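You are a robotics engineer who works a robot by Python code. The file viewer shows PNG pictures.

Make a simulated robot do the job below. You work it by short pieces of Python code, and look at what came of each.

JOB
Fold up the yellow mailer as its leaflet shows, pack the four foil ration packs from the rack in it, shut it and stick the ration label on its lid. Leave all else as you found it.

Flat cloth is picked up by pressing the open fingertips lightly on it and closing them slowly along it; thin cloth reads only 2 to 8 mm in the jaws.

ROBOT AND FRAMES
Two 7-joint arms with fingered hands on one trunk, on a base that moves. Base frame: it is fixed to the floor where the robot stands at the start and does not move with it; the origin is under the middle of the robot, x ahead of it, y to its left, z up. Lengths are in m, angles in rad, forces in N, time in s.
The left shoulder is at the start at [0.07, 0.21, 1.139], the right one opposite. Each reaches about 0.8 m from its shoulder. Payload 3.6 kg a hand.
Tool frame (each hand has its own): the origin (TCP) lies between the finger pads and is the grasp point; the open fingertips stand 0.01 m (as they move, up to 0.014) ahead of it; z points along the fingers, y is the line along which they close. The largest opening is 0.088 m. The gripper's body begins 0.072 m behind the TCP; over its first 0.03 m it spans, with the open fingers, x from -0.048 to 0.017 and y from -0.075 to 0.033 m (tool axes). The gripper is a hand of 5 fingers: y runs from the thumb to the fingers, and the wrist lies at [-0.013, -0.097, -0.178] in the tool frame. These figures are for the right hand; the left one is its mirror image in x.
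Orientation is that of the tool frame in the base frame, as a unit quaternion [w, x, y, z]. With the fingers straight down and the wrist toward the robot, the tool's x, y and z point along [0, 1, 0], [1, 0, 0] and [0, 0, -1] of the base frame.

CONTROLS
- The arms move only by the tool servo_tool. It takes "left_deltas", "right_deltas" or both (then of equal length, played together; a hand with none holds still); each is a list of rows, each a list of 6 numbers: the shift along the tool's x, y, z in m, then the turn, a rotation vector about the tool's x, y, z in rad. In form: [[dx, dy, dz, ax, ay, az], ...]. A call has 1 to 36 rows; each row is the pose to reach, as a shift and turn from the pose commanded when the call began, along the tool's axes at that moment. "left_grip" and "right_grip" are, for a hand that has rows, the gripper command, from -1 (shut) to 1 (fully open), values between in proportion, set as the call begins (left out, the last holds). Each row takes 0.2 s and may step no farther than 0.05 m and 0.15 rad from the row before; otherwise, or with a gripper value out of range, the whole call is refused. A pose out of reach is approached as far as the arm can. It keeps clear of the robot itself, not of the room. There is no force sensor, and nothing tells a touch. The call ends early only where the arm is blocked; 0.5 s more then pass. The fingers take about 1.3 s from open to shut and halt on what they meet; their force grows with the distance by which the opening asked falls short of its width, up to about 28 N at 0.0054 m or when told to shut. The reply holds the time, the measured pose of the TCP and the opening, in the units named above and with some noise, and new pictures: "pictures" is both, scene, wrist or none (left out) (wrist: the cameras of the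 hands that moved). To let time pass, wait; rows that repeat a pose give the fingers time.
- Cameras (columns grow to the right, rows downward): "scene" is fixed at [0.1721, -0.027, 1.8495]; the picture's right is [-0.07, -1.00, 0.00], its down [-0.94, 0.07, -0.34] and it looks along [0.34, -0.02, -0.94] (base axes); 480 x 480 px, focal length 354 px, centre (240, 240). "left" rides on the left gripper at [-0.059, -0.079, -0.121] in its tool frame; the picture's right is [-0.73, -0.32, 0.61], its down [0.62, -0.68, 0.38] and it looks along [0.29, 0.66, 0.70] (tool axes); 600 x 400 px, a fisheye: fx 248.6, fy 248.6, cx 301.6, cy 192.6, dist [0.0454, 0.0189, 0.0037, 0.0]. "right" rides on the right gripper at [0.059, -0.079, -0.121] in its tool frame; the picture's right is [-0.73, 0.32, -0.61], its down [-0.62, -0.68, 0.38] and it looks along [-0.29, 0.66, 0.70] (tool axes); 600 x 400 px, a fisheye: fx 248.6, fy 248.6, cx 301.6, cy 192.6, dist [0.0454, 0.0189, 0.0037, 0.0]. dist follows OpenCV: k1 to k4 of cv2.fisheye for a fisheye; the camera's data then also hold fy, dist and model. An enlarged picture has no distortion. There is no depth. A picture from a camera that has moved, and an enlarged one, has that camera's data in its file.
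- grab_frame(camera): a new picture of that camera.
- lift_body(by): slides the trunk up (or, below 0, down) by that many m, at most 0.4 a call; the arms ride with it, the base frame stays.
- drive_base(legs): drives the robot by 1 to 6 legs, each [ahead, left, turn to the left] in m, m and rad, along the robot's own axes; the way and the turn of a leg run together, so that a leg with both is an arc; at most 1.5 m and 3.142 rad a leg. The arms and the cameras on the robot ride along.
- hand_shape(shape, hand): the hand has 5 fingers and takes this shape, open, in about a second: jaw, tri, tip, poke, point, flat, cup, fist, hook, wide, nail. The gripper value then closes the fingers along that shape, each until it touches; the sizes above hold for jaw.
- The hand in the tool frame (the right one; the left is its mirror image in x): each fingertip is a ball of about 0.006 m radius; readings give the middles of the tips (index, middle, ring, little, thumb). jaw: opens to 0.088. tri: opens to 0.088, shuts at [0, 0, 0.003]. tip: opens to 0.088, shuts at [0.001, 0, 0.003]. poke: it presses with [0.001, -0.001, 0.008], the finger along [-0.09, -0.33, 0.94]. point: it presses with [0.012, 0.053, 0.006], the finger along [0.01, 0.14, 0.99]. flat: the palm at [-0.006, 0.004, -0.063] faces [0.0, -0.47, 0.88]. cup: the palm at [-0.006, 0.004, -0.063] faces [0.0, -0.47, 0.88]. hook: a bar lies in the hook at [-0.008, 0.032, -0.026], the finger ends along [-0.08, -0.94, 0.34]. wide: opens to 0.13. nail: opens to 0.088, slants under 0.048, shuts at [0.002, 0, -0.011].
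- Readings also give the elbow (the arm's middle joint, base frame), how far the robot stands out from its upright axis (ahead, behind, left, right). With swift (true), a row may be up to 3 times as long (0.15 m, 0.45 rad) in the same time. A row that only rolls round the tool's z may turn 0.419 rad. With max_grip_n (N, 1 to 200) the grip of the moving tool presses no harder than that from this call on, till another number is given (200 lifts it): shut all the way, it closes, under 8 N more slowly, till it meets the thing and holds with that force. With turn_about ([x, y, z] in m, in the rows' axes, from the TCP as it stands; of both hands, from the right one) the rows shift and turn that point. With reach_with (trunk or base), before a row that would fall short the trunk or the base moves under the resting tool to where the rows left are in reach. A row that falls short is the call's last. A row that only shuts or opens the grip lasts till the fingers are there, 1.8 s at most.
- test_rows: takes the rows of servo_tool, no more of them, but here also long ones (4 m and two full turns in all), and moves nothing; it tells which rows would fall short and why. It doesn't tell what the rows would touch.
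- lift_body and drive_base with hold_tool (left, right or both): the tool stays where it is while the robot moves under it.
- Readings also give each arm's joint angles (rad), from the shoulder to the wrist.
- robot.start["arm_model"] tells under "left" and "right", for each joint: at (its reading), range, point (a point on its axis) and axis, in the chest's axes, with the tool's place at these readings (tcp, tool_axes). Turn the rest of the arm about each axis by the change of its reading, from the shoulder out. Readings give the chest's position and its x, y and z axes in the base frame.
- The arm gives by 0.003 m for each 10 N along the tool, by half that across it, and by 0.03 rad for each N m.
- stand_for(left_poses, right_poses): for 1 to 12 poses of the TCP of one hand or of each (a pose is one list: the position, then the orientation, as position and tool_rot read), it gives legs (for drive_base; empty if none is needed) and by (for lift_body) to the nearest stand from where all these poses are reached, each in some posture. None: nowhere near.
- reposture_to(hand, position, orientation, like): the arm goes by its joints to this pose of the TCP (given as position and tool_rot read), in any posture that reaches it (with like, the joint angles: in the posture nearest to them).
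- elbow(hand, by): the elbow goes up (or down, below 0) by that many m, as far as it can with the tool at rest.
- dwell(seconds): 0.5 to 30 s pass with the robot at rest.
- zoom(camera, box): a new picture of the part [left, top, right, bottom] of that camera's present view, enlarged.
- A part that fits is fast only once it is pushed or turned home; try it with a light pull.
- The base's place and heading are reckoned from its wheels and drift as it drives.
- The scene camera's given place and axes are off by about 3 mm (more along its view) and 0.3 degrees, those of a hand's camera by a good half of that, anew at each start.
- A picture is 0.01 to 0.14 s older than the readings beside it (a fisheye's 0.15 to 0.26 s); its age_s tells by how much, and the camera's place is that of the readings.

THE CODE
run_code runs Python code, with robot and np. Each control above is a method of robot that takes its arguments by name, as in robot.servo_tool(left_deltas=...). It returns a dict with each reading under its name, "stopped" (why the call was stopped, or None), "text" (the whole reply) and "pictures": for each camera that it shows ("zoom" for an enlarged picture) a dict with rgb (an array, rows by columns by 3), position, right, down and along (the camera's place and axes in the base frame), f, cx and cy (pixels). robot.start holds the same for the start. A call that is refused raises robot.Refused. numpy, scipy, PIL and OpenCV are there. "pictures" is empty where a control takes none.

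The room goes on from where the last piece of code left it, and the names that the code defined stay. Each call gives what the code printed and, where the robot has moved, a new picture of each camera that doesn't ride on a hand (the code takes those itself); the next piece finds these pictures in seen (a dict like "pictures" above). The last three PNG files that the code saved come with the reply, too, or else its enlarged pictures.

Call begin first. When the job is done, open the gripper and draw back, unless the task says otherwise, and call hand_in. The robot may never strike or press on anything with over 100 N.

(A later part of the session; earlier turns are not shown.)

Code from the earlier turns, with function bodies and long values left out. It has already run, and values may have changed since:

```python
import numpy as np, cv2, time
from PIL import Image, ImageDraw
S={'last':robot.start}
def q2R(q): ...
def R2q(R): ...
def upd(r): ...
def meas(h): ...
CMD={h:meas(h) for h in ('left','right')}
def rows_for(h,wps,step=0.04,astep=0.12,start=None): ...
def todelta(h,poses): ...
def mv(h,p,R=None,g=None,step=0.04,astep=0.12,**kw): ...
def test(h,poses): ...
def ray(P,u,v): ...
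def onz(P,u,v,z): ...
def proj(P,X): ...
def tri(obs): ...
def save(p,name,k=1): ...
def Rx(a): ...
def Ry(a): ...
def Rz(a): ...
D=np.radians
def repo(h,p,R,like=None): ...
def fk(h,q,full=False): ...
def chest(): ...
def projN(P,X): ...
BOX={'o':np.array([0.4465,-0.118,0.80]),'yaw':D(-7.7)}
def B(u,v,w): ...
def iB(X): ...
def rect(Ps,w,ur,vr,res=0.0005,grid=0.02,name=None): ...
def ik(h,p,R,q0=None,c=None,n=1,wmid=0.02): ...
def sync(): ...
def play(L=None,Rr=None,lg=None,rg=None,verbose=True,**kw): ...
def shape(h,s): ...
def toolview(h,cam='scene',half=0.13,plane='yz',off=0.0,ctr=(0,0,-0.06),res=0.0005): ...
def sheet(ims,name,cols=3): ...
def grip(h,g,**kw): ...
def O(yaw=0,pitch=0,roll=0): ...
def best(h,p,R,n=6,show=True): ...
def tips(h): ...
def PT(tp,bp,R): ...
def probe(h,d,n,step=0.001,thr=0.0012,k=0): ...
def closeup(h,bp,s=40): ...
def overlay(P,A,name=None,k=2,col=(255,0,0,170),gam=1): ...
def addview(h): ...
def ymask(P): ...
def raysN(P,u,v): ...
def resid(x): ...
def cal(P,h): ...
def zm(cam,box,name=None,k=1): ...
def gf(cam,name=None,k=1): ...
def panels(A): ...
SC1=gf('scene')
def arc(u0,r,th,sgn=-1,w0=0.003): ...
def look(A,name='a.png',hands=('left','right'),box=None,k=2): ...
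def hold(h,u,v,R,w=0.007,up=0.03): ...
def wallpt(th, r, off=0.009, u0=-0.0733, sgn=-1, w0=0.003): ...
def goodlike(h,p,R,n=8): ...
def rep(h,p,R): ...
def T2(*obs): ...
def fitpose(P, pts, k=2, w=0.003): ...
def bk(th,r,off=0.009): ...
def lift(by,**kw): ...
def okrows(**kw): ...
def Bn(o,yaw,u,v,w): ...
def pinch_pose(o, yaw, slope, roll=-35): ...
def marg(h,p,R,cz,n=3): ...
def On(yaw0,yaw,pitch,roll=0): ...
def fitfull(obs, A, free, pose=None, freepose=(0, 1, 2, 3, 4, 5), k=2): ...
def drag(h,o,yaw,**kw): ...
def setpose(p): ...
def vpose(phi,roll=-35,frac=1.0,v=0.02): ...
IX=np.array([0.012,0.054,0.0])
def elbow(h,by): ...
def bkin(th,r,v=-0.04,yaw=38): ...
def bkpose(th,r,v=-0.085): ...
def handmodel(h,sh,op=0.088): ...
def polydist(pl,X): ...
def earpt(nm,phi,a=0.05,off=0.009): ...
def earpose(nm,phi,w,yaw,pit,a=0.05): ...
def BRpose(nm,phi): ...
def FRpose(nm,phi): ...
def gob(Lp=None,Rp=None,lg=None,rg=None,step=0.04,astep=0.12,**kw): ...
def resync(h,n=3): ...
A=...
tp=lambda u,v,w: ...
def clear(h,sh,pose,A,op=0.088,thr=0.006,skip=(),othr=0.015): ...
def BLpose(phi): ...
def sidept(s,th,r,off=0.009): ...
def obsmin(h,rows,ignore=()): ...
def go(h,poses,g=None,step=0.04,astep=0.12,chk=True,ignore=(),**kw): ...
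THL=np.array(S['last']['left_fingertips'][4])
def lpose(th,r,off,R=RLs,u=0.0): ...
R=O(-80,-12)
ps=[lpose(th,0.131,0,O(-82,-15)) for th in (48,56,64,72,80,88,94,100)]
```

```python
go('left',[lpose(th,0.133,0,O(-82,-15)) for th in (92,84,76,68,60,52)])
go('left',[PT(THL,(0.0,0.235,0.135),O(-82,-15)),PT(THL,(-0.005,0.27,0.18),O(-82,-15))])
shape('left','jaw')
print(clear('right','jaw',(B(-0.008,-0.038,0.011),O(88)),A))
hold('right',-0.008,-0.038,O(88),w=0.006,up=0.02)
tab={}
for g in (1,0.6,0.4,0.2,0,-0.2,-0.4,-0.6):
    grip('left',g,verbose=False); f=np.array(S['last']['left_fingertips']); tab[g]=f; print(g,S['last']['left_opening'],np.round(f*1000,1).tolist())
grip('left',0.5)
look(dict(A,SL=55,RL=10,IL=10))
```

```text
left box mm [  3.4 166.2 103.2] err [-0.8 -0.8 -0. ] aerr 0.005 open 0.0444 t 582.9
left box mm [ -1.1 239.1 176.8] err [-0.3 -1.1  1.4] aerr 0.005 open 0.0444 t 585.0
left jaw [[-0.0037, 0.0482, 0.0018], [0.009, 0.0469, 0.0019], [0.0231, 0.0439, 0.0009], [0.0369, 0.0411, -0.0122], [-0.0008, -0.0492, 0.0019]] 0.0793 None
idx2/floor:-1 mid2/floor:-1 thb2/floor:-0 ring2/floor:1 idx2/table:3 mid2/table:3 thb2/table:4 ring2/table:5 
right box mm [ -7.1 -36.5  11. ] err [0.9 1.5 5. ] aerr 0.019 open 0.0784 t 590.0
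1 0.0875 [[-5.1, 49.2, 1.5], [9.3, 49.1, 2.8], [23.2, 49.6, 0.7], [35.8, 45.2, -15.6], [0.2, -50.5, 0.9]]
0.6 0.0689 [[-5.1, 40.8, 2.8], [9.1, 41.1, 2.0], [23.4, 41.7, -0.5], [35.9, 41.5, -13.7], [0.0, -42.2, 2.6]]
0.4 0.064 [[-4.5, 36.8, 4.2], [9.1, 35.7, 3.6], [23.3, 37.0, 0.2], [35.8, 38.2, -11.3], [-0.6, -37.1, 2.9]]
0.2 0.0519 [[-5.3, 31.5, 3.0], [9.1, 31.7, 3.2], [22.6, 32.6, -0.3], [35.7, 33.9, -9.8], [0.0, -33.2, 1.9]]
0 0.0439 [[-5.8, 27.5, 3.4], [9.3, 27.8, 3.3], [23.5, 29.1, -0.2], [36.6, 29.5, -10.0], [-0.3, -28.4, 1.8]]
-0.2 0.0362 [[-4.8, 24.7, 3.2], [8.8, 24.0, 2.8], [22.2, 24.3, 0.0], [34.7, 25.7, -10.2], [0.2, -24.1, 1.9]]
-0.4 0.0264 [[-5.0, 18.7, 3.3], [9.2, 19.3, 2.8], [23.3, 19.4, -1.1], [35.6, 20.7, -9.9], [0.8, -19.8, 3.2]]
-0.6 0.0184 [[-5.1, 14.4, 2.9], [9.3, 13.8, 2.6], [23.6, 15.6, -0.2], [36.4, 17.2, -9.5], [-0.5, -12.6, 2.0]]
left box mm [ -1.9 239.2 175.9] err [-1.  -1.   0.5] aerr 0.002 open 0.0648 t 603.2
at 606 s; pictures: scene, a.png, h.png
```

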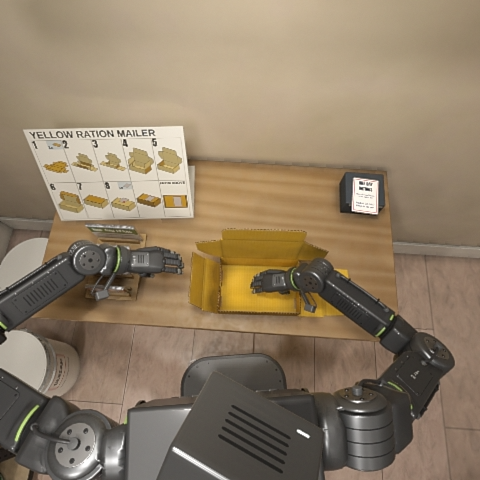

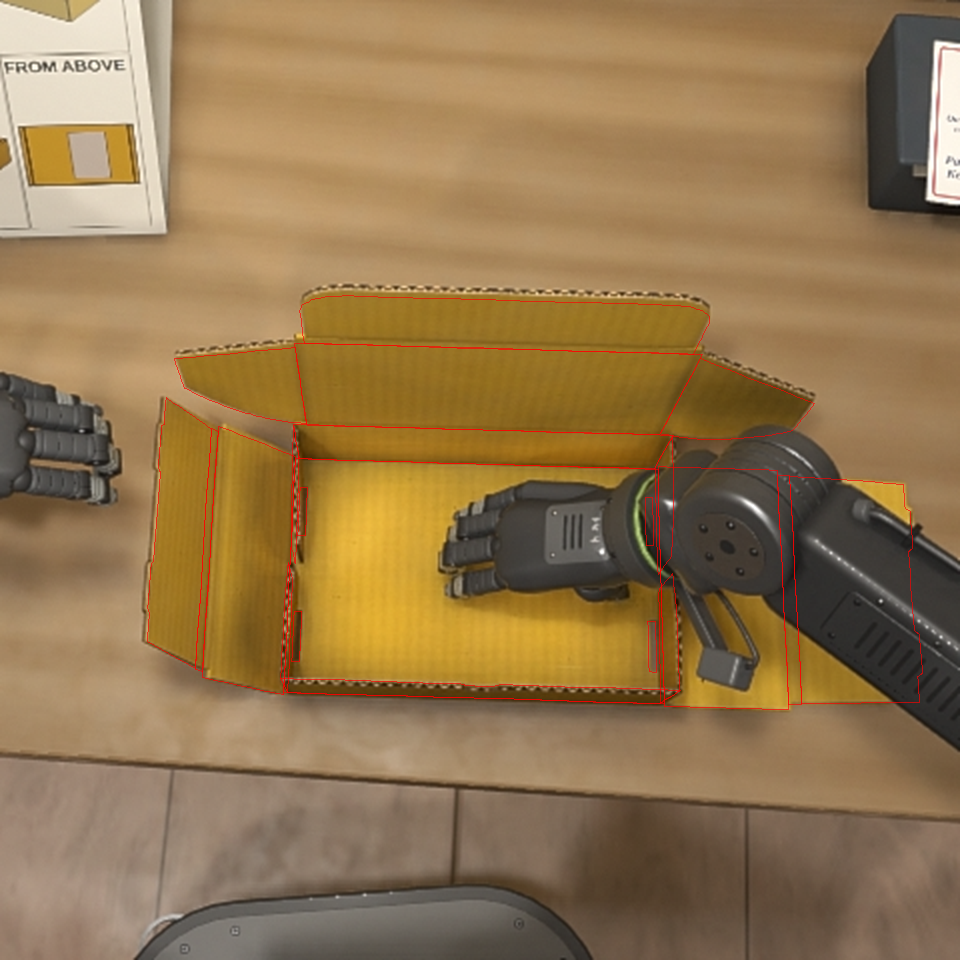

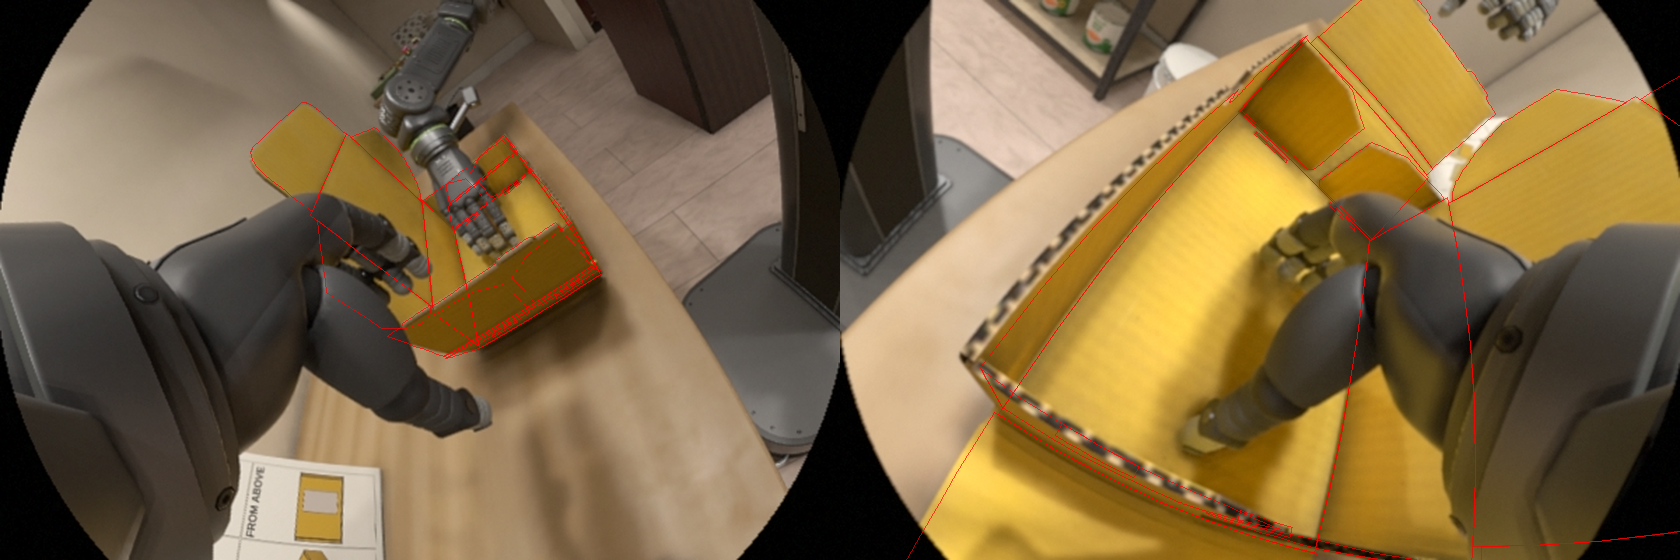

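```python
def jawpose(sd,sf,wf,pit,g,u=-0.01,yaw=88):
    d=0.012+0.044*(g+1)
    return PT((0,d/2,0.003),(u,sd*(0.1149-sf),wf),O(-sd*yaw,pit))
def Fpsi(psi,r=0.052):
    c,s=np.cos(D(psi)),np.sin(D(psi)); return 0.0075+r*s-0.0075*c, 0.0767+r*c+0.0075*s
def phase1(sd):
    ps=[jawpose(sd,-0.134*np.cos(D(th)),0.002+0.134*np.sin(D(th)),-20,0.5) for th in (54,62,70,78,86,94,100)]
    return ps+[jawpose(sd,*Fpsi(psi,0.054),pit,0.5) for psi,pit in ((45,-20),(55,-20),(65,-20),(75,-19),(85,-18))]
ps=phase1(1)
print(clear('left','jaw',ps[-1],dict(A,SL=90,RL=45,IL=40),op=0.066))
go('left',[jawpose(1,-0.09,0.15,-20,0.5),ps[0]]); go('left',ps[1:]); robot.dwell(seconds=1)
print(np.round(tips('left')*1000,1))
look(dict(A,SL=90,RL=45,IL=40))
```

```text
idx2/IL:-7 mid2/IL:-7 ring2/IL:-5 idx1/IL:3 mid1/IL:3 ring1/IL:5 
left box mm [-12.3 231.3  99.2] err [-1.  -0.1 -0.7] aerr 0.006 open 0.0648 t 609.2
left box mm [-11.9  90.7  80.4] err [-0.6 -1.6  0.7] aerr 0.007 open 0.0668 t 612.7
[[-15.1  52.8  89.7]
 [ -1.2  51.6  90.7]
 [ 11.4  54.6  92.5]
 [ 24.6  57.8 105. ]
 [-13.5 127.6  66.5]]
at 614 s; pictures: scene, a.png, h.png
```

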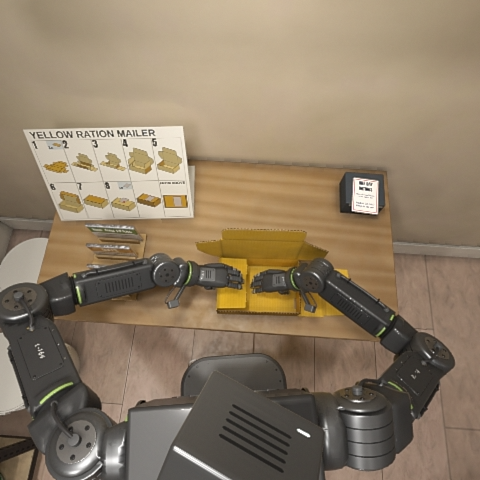

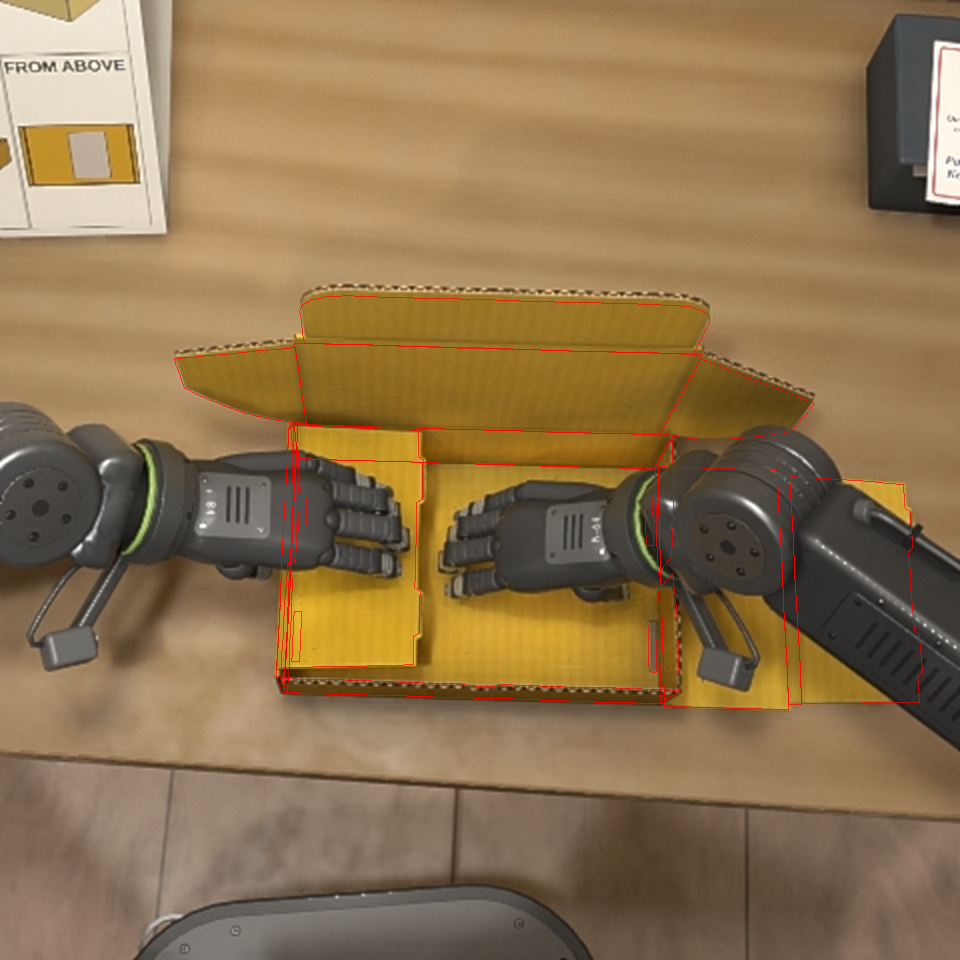

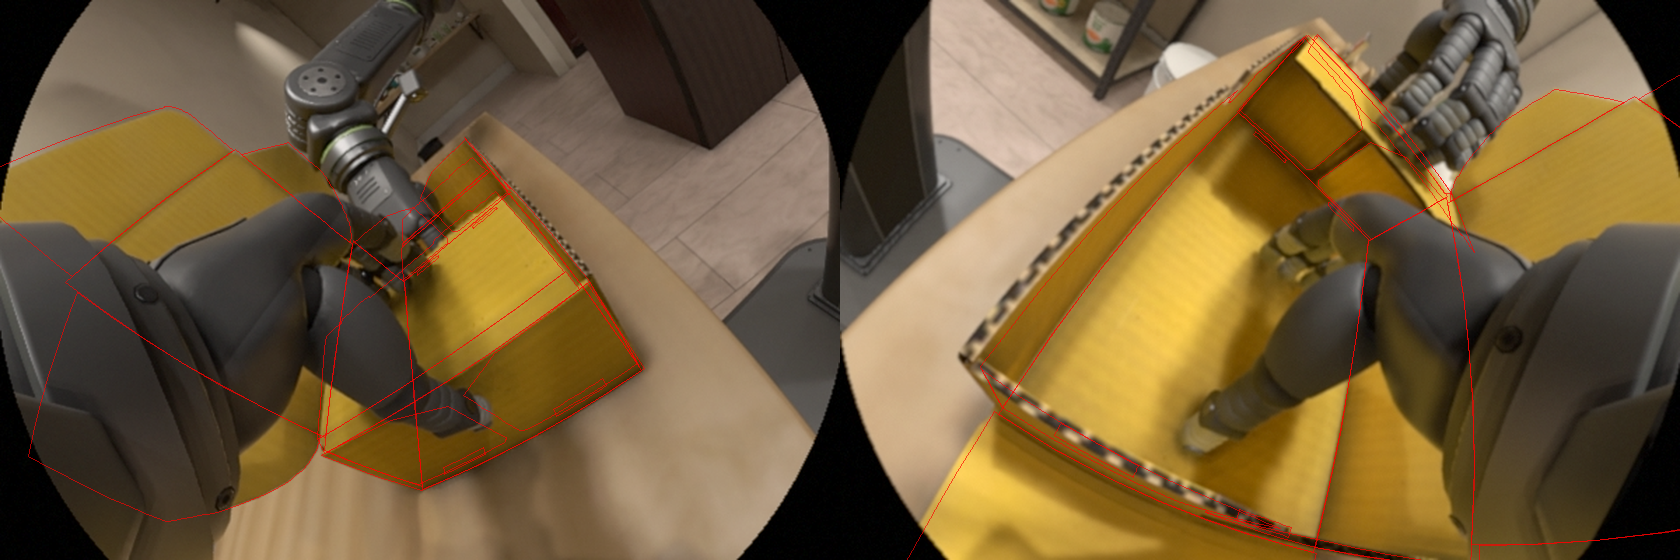

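```python
def rollstep(h,sd,psi,pit,r=0.051,ts=-0.0095):
    sf,wf=Fpsi(psi,r); d=(sf-ts)/np.cos(D(pit)); g=(d-0.012)/0.044-1
    go(h,[jawpose(sd,sf,wf,pit,g)],g=float(g),step=0.007,astep=0.07,verbose=False,chk=False)
    t=tips(h)*1000; print(psi,'g %.2f'%g,'want',np.round([114.9-sf*1000,wf*1000],1),'idx',np.round(t[0],1),'thb',np.round(t[4],1))
rollstep('left',1,96,-14,0.054,-0.011)
for psi,pit in ((112,-5),(126,1),(136,5),(144,8),(151,9)): rollstep('left',1,psi,pit)
robot.dwell(seconds=0.5)
look(dict(A,SL=90,RL=78,IL=73))
```

```text
96 g 0.44 want [52.9 78.5] idx [-15.9  52.5  79.9] thb [-12.9 127.   60.8]
112 g 0.26 want [57.3 64.5] idx [-15.1  55.9  65.9] thb [-12.6 124.5  59.4]
126 g 0.15 want [61.7 52.8] idx [-16.1  59.5  53.2] thb [-12.7 125.1  54.8]
136 g 0.05 want [66.6 45.2] idx [-13.8  65.3  45.4] thb [-11.5 120.7  49.6]
144 g -0.06 want [71.4 39.8] idx [-14.3  72.2  41.5] thb [-11.4 119.9  49.1]
151 g -0.16 want [76.1 35.7] idx [-13.5  74.   37.5] thb [-10.  122.1  45.7]
at 624 s; pictures: scene, a.png, h.png
```

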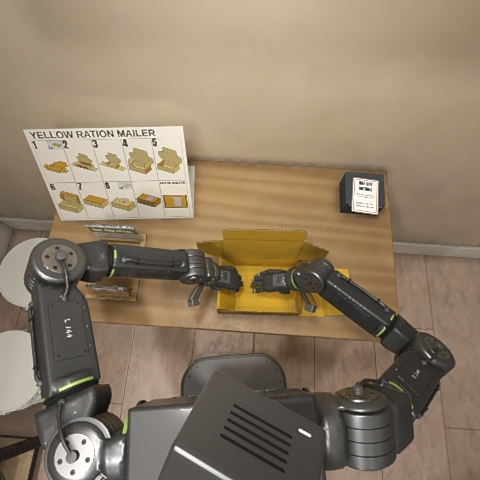

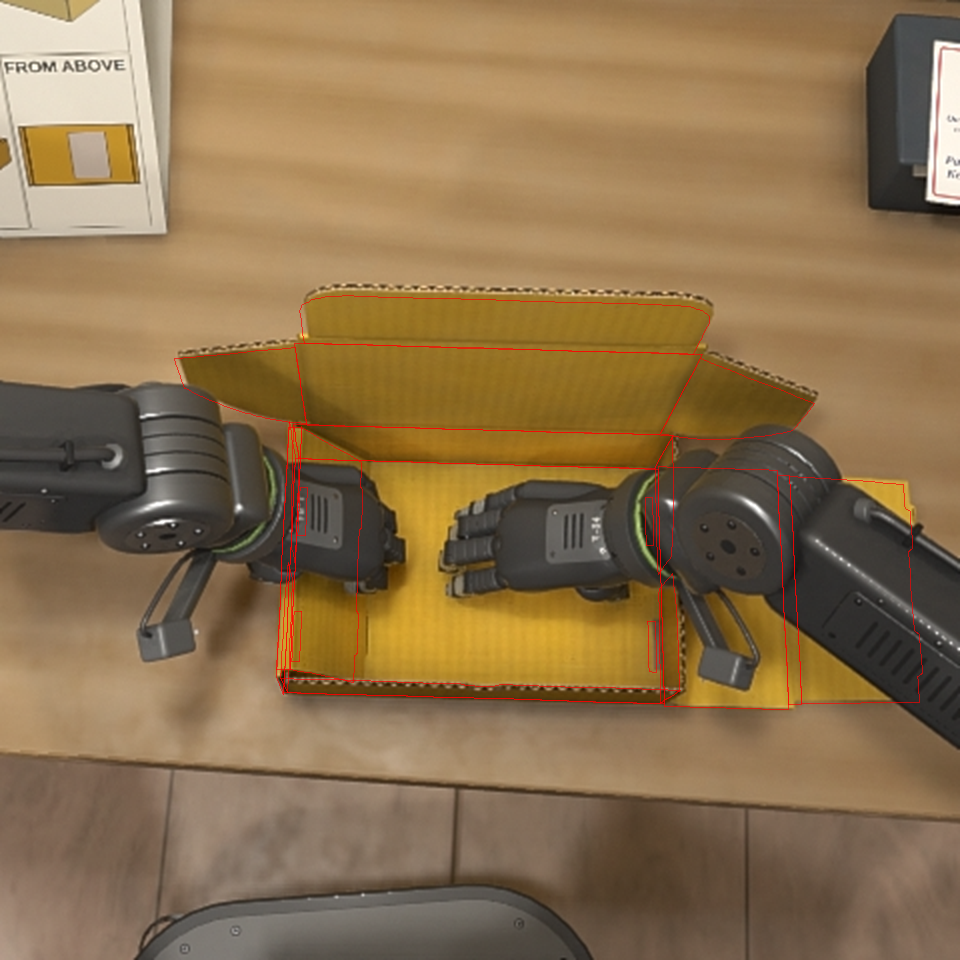

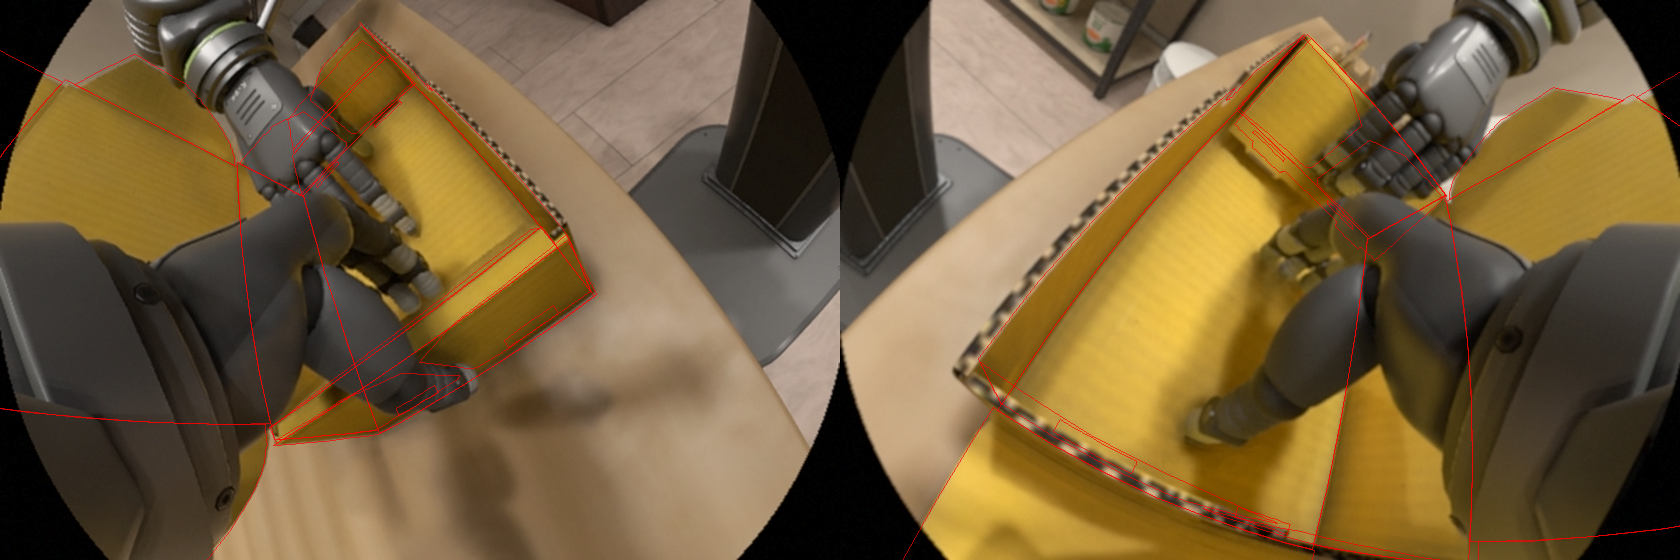

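```python
BOX['o']=B(0,-0.002,0)
for psi,pit in ((159,9),(166,8),(172,6),(178,4)): rollstep('left',1,psi,pit,r=0.049)
robot.dwell(seconds=0.5)
def slotview(h,sd,name=None,s=35,u=-0.039):
    P=gf(h); c=proj(P,B(u,sd*0.105,0.008)); Q=zm(h,[c[0]-s,c[1]-s,c[0]+s,c[1]+s]); im=Image.fromarray(Q['rgb']).point(lambda v:int(255*(v/255)**0.75))
    if name: im.save(name)
    return im
im1=slotview('right',1)
grip('left',-1,max_grip_n=15); robot.dwell(seconds=1); print(np.round(tips('left')*1000,1))
im2=slotview('right',1); sheet([im1,im2],'b.png',2)
look(dict(A,SL=90,RL=90,IL=90))
```

```text
159 g -0.32 want [82.8 33.6] idx [-14.   82.9  32.9] thb [ -9.6 122.1  40.6]
166 g -0.44 want [88.3 31. ] idx [-14.9  89.3  34.2] thb [-11.  120.3  38.7]
172 g -0.56 want [93.2 29.2] idx [-14.2  91.3  33.3] thb [-10.7 121.1  37. ]
178 g -0.68 want [98.2 28. ] idx [-13.2  96.1  32.5] thb [-10.5 120.5  35.4]
left box mm [-10.  109.3  36.5] err [ 0.4 -1.8  4.6] aerr 0.006 open 0.018 t 634.0
[[-14.4  96.   32.9]
 [ -1.2  96.1  33.1]
 [ 13.3  95.5  36.6]
 [ 25.9  96.5  46. ]
 [-10.6 120.1  37.7]]
at 635 s; pictures: scene, b.png, a.png, h.png
```

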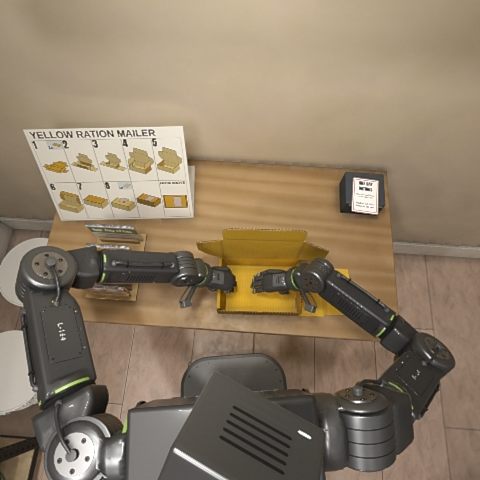

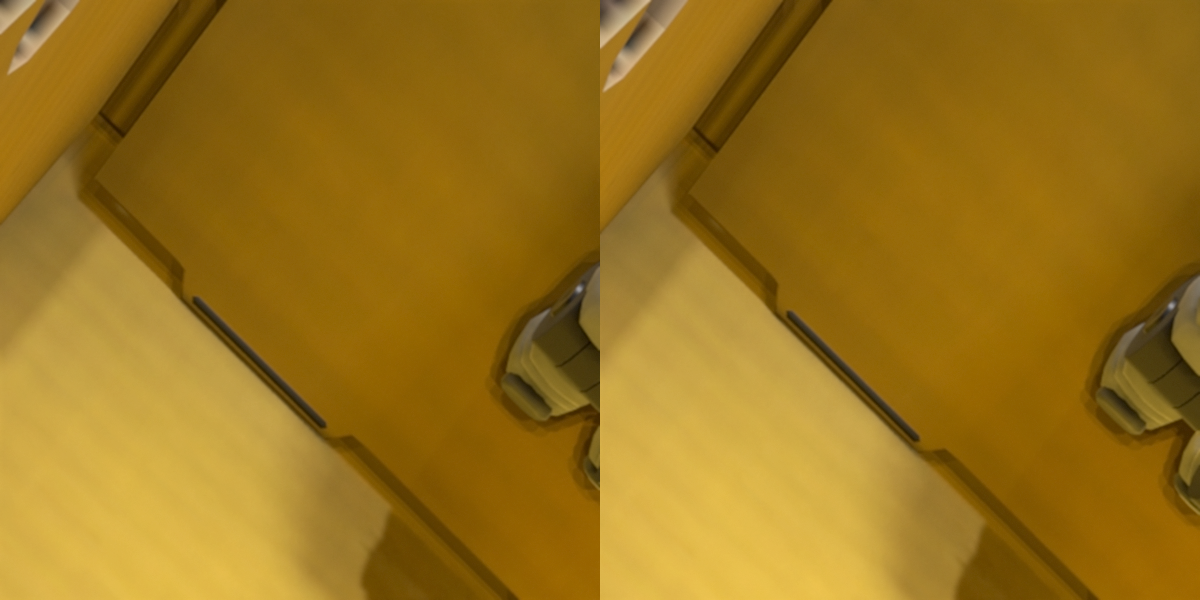

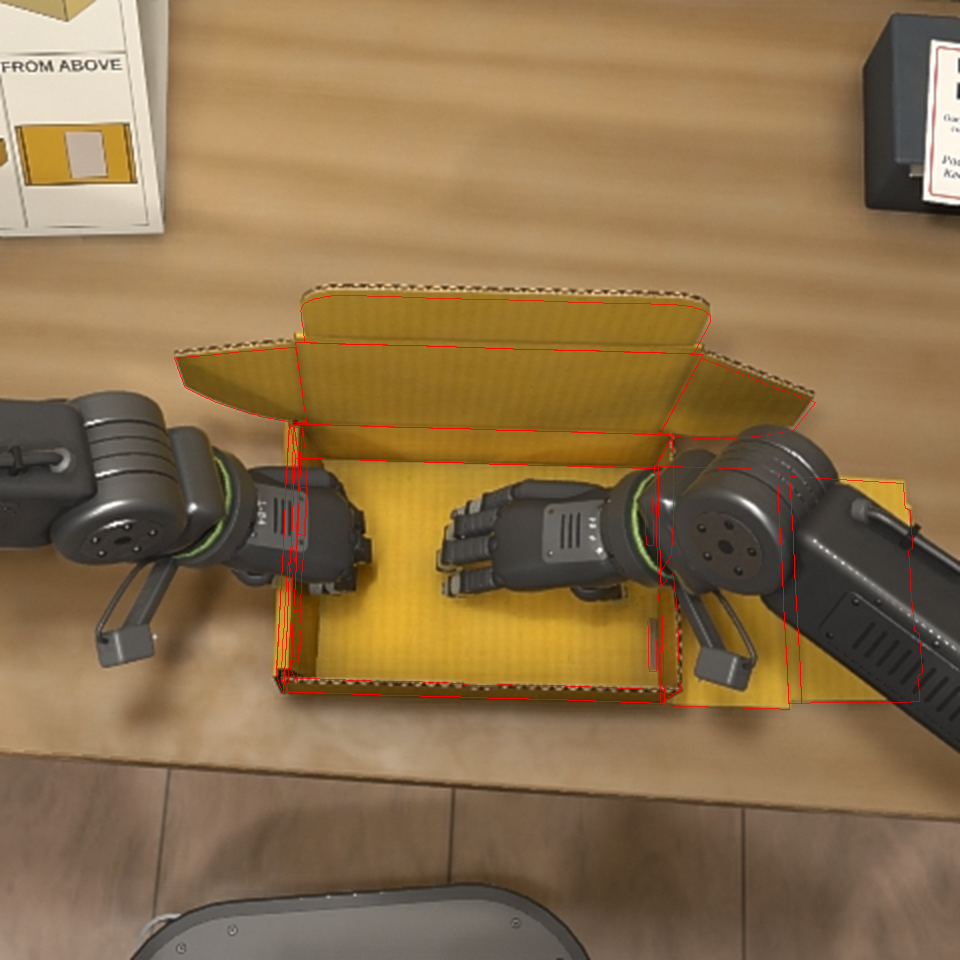

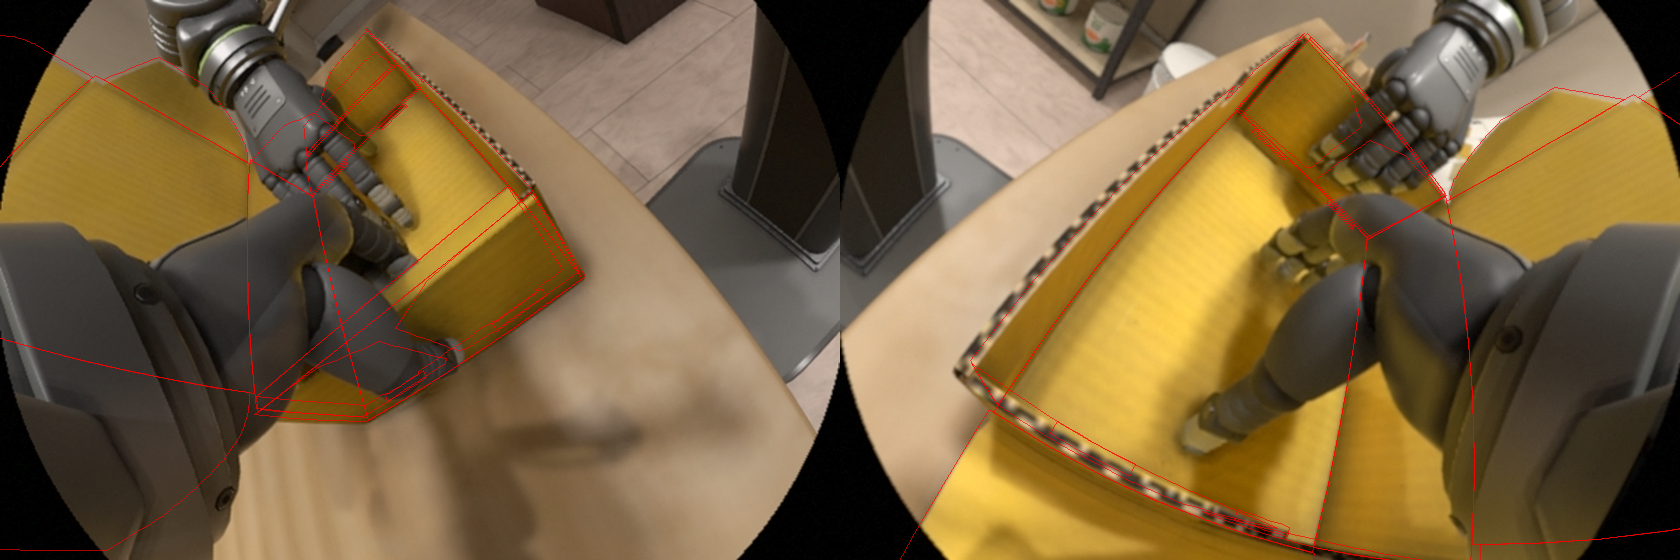

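```python
mv('left',CMD['left'][0]+[0,0,0.006]); robot.dwell(seconds=0.5); print(np.round(tips('left')[[0,4]]*1000,1))
im1=slotview('right',1)
grip('left',-1,max_grip_n=28); robot.dwell(seconds=1); print(np.round(tips('left')[[0,4]]*1000,1))
im2=slotview('right',1); sheet([im1,im2],'b.png',2)
c=proj(SC1,B(0,0.1,0.03)); zm('scene',[c[0]-40,c[1]-40,c[0]+40,c[1]+40],'a.png',2)
```

```text
left box mm [-10.1 110.6  37. ] err [ 0.4 -0.5 -0.9] aerr 0.003 open 0.0172 t 636.2
[[-14.5  97.3  33.4]
 [-10.6 122.3  35.1]]
left box mm [-10.2 109.9  38. ] err [ 0.3 -1.1  0.1] aerr 0.006 open 0.0092 t 638.8
[[-15.8 102.3  35.7]
 [-10.2 117.7  37.6]]
at 640 s; pictures: scene, b.png, a.png
```

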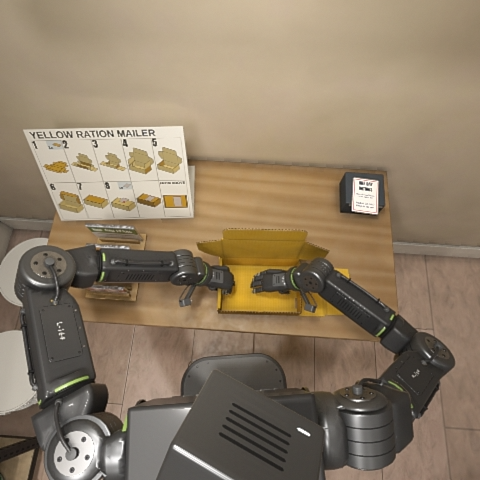

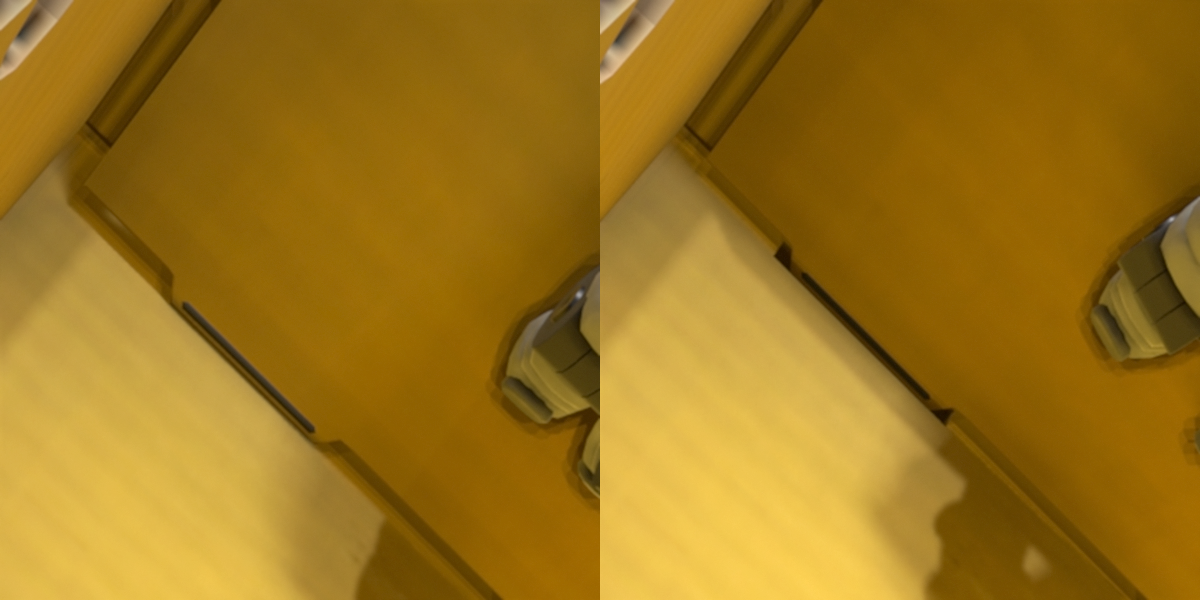

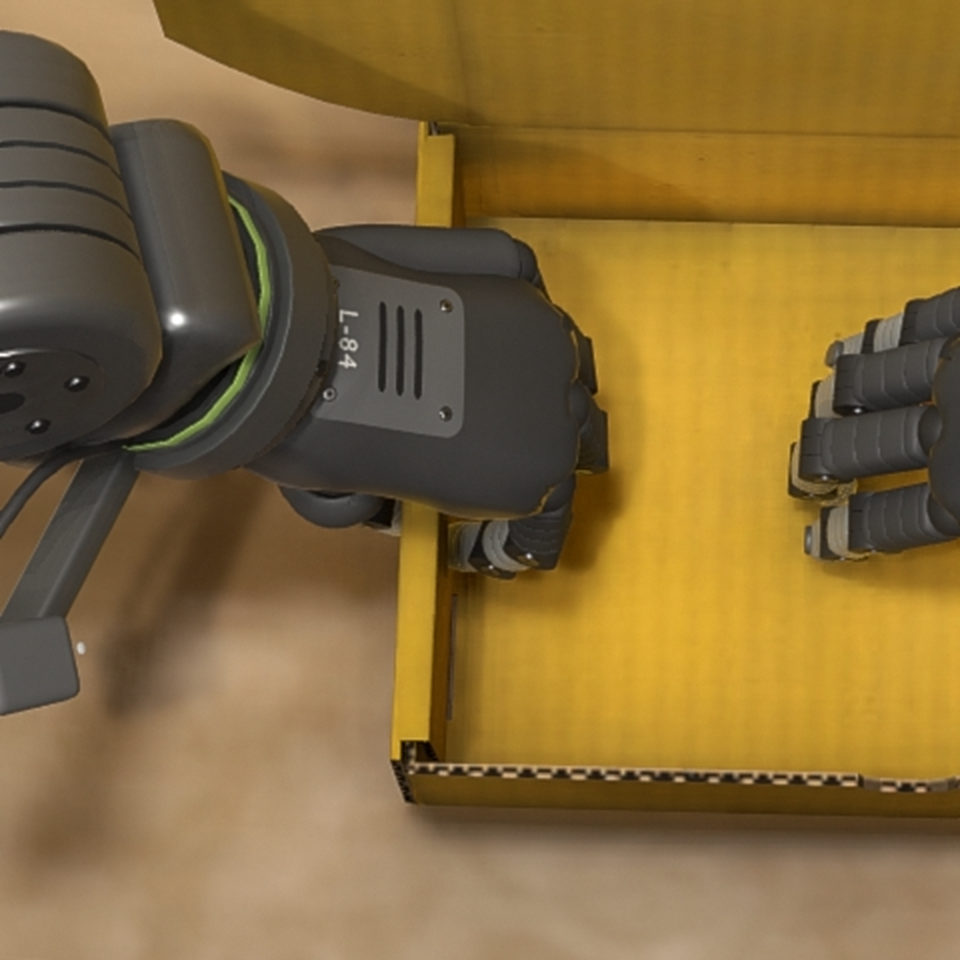

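```python
mv('left',CMD['left'][0]+[0,0,-0.003]); robot.dwell(seconds=2)
mv('left',CMD['left'][0]+[0,0,0.002])
grip('left',-0.3); robot.dwell(seconds=1)
im1=slotview('right',1)
go('left',[(CMD['left'][0]+[0,0,0.075],CMD['left'][1])],step=0.02)
go('left',[(B(-0.02,0.2,0.14),O(-80,0))],g=1); robot.dwell(seconds=1)
im2=slotview('right',1); sheet([im1,im2],'b.png',2)
A.update(SL=90,RL=90,IL=90,FL=90,BL=90)
look(A)
```

```text
left box mm [ -8.3 110.9  36.1] err [ 2.2 -0.1  1.2] aerr 0.004 open 0.0079 t 640.6
left box mm [ -9.7 110.9  37.1] err [ 0.8 -0.2  0.2] aerr 0.003 open 0.0075 t 643.9
left box mm [ -9.7 110.4  36.9] err [ 0.7 -0.7 -0. ] aerr 0.005 open 0.0297 t 645.8
left box mm [-11.5 109.8 111.1] err [-1.  -1.3 -0.8] aerr 0.005 open 0.03 t 650.8
left box mm [-19.7 198.9 140.2] err [ 0.3 -1.1  0.2] aerr 0.006 open 0.0821 t 652.8
at 654 s; pictures: scene, b.png, a.png, h.png
```

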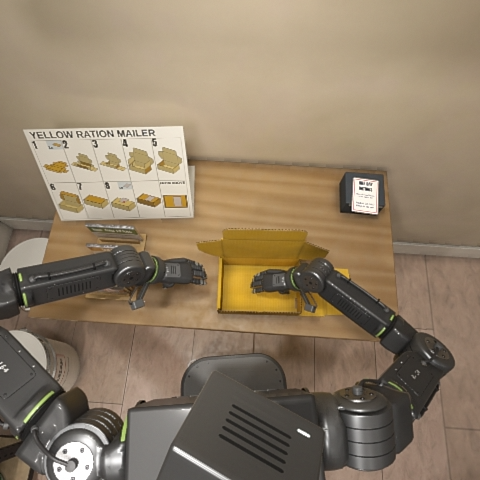

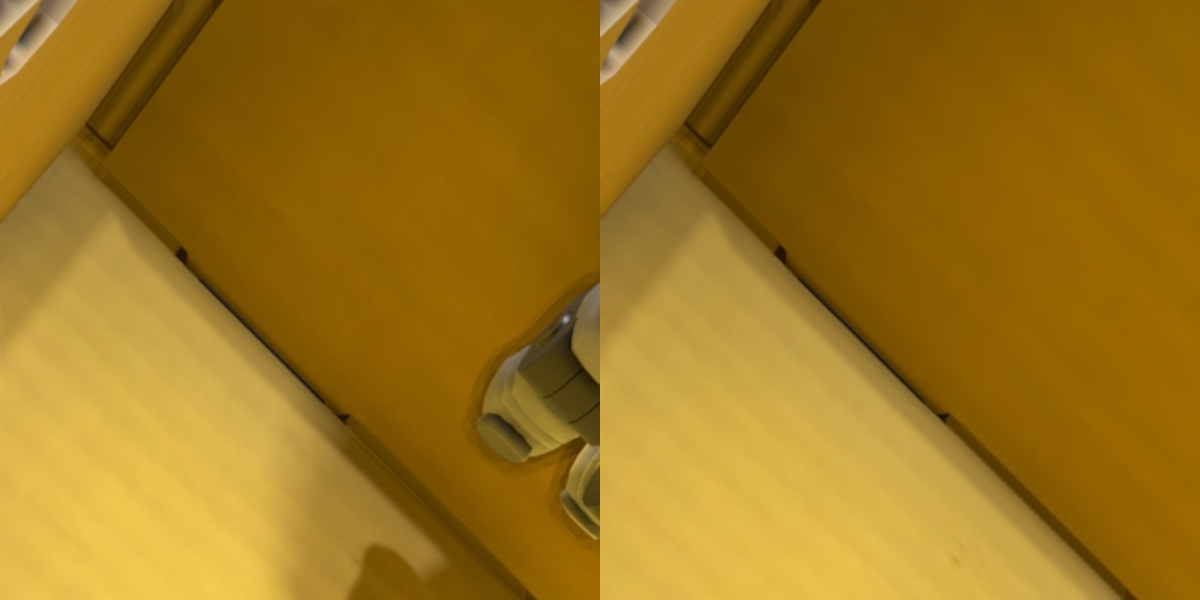

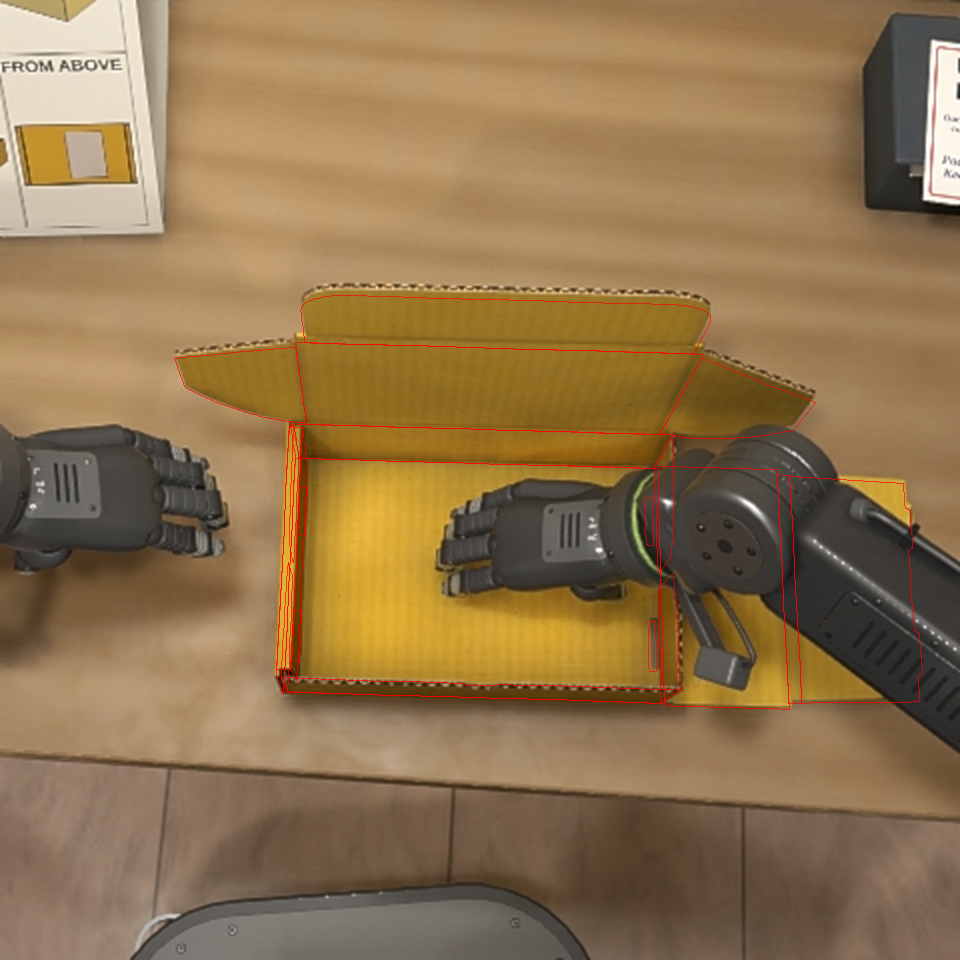

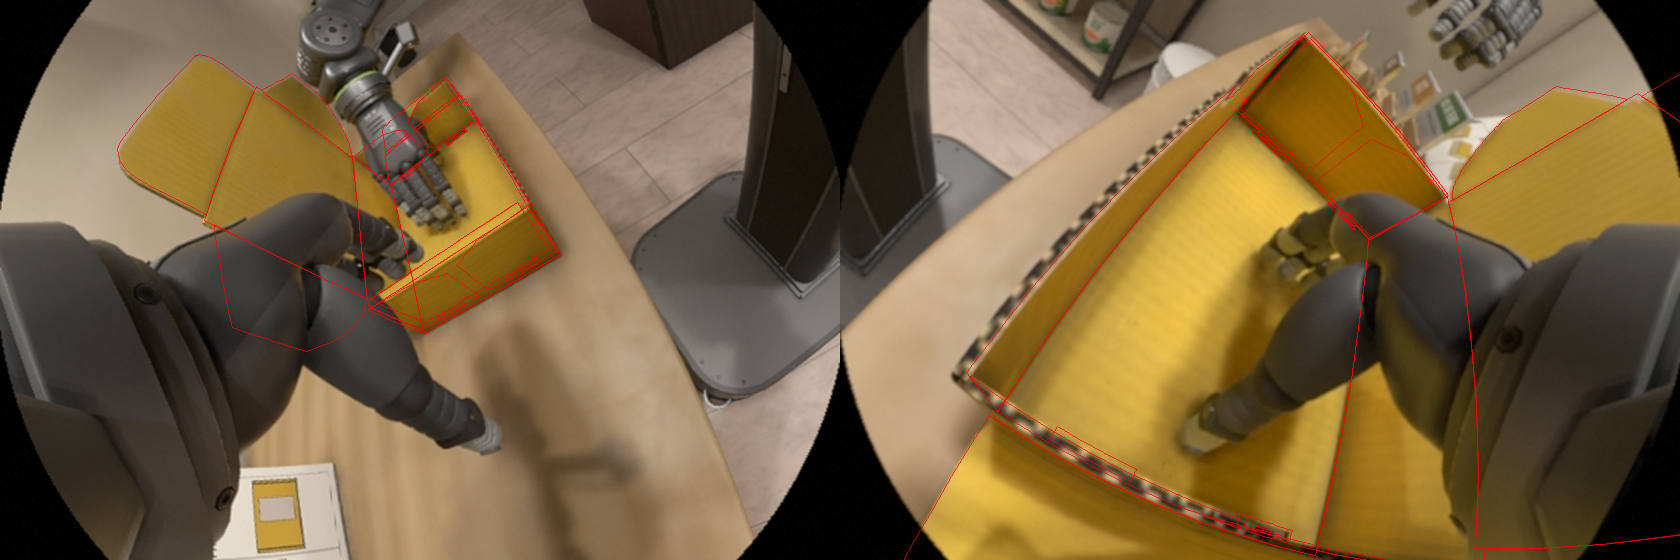

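```python
go('right',[(B(-0.008,-0.038,0.115),O(88)),(B(-0.04,-0.22,0.15),O(65,-10))])
go('left',[(B(-0.008,0.038,0.13),O(-88)),(B(-0.008,0.038,0.05),O(-88))],g=1,max_grip_n=200)
hold('left',-0.008,0.038,O(-88),w=0.006); print(S['last']['left_joint angles'])
shape('right','point')
R=O(40,-28); A['WR']=13
pp=[PT(IX,(0.03,-0.158,0.15),R),PT(IX,(0.078,-0.158,0.15),R)]
print(clear('right','point',pp[1],dict(A,WR=-10)))
go('right',pp[:1]); go('right',pp[1:],step=0.008); robot.dwell(seconds=1)
go('right',[pp[0],PT(IX,(-0.0,-0.24,0.12),O(60,-15))])
look(dict(A,WR=0))
```

```text
right box mm [ -41.7 -220.   148.6] err [-1.7  0.  -1.4] aerr 0.004 open 0.0854 t 657.0
left box mm [-9.1 38.5 51. ] err [-1.1  0.5  1. ] aerr 0.004 open 0.0821 t 659.7
left box mm [-8.  36.5  9.9] err [-0.  -1.5  3.9] aerr 0.016 open 0.081 t 661.8
[1.428, 0.262, -2.196, 1.693, 1.471, -0.284, -0.22]
right point [[0.0109, 0.0521, 0.0009], [-0.008, -0.006, -0.0459], [-0.0202, -0.0073, -0.0507], [-0.0323, -0.0101, -0.0511], [0.0146, 0.0334, -0.0185]] 0.0001 None
idx2/WR:-3 idx1/WR:1 
right box mm [  -1.5 -197.6  123.8] err [-2.6  0.3 -0.8] aerr 0.002 open 0.0001 t 667.1
NOT RUN: ['right hand would fall short: row 3, 4, 5, 6, 7 (row 3: joint 3, 5 at its end (1 is at the shoulder); short by 0.007 m and 0.0 rad; another posture of the arm reaches the last pose; with reach_with the robot looks for a place from which the rows are in reach)']
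Traceback (most recent call last):
  File "code90", line 9, in <module>
    go('right',pp[:1]); go('right',pp[1:],step=0.008); robot.dwell(seconds=1)
                        ~~^^^^^^^^^^^^^^^^^^^^^^^^^^^
  File "code77", line 18, in go
    if chk and not okrows(**{h:rows}): raise RuntimeError('unreachable')
                                       ^^^^^^^^^^^^^^^^^^^^^^^^^^^^^^^^^
RuntimeError: unreachable
at 667 s; pictures: scene
```

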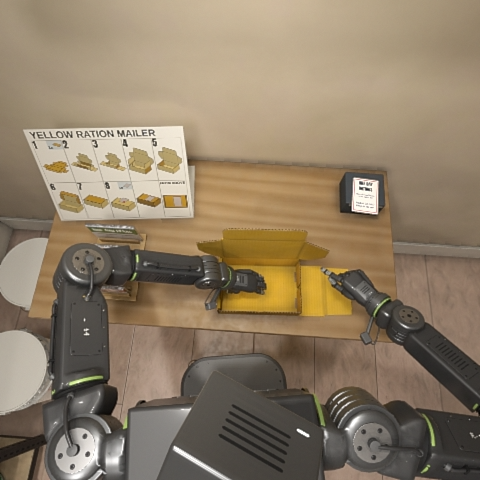

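```python
print(S['last']['right_joint angles'])
for tgt in ([0.30,-0.45,1.02],[0.30,-0.42,0.98],[0.28,-0.38,0.95]):
    ok=okrows(right=rows_for('right',[(np.array(tgt),CMD['right'][1])])); print(tgt,ok)
    if ok: break
```

```text
[1.855, 1.895, -2.532, 2.234, 2.88, -0.079, -1.89]
[0.3, -0.45, 1.02] True
at 667 s; pictures: scene
```

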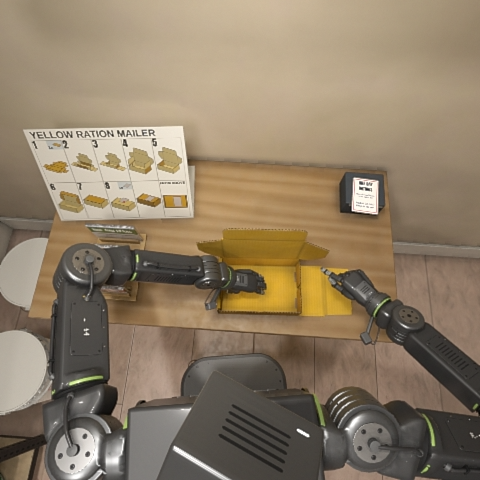

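```python
go('right',[(np.array([0.30,-0.45,1.02]),CMD['right'][1])])
b=best('right',[0.38,-0.42,1.02],O(30,-5))
rep('right',np.array([0.38,-0.42,1.02]),O(30,-5))
R=O(25,-15)
pp=[PT(IX,(0.03,-0.158,0.15),R),PT(IX,(0.078,-0.158,0.15),R)]
print(clear('right','point',pp[1],dict(A,WR=-10)), okrows(right=rows_for('right',pp)))
```

```text
right box mm [ -47.5 -355.1  222.2] err [0.9 0.4 2.2] aerr 0.006 open 0.0001 t 668.7
[(0.4, [1.12, 1.92, -1.36, 2.11, 1.84, -0.6, -0.37], [0.0, -0.51, 1.26]), (0.39, [0.15, 2.17, -0.79, 2.11, -0.09, 0.23, 1.78], [0.06, -0.47, 1.38]), (0.24, [-0.08, 2.32, -0.74, 2.11, -2.36, -0.31, -2.16], [0.1, -0.45, 1.42])]
like [ 1.1162  1.9174 -1.3616  2.1129  1.8417 -0.5992 -0.3696]
right [ 0.3807 -0.4207  1.02  ] err [ 0.0007 -0.0007  0.    ] None [1.082, 1.927, -1.335, 2.122, 1.85, -0.583, -0.375] [0.0052, -0.5089, 1.2703]
idx2/WR:-3 idx1/WR:1  True
at 670 s; pictures: scene
```

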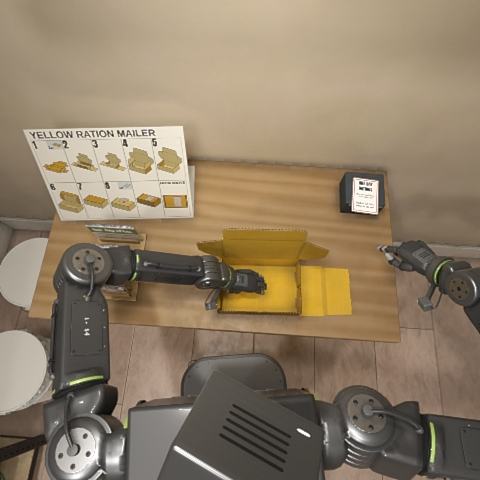

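```python
go('right',pp[:1]); go('right',pp[1:],step=0.008); robot.dwell(seconds=1)
go('right',[pp[0],PT(IX,(-0.0,-0.24,0.11),O(30,-5))]); print(S['last']['right_joint angles'])
look(dict(A,WR=0))
```

```text
right box mm [ -12.3 -192.   136.6] err [-0.1 -1.1  0.6] aerr 0.004 open 0.0001 t 671.9
right box mm [  36.1 -189.7  136.8] err [0.3 1.2 0.8] aerr 0.004 open 0.0803 t 674.0
right box mm [ -40.6 -279.7  105.6] err [-0.  -2.4  0.3] aerr 0.005 open 0.0 t 676.8
[0.768, 1.908, -1.553, 2.278, 0.763, -0.131, 0.524]
at 677 s; pictures: scene, a.png, h.png
```

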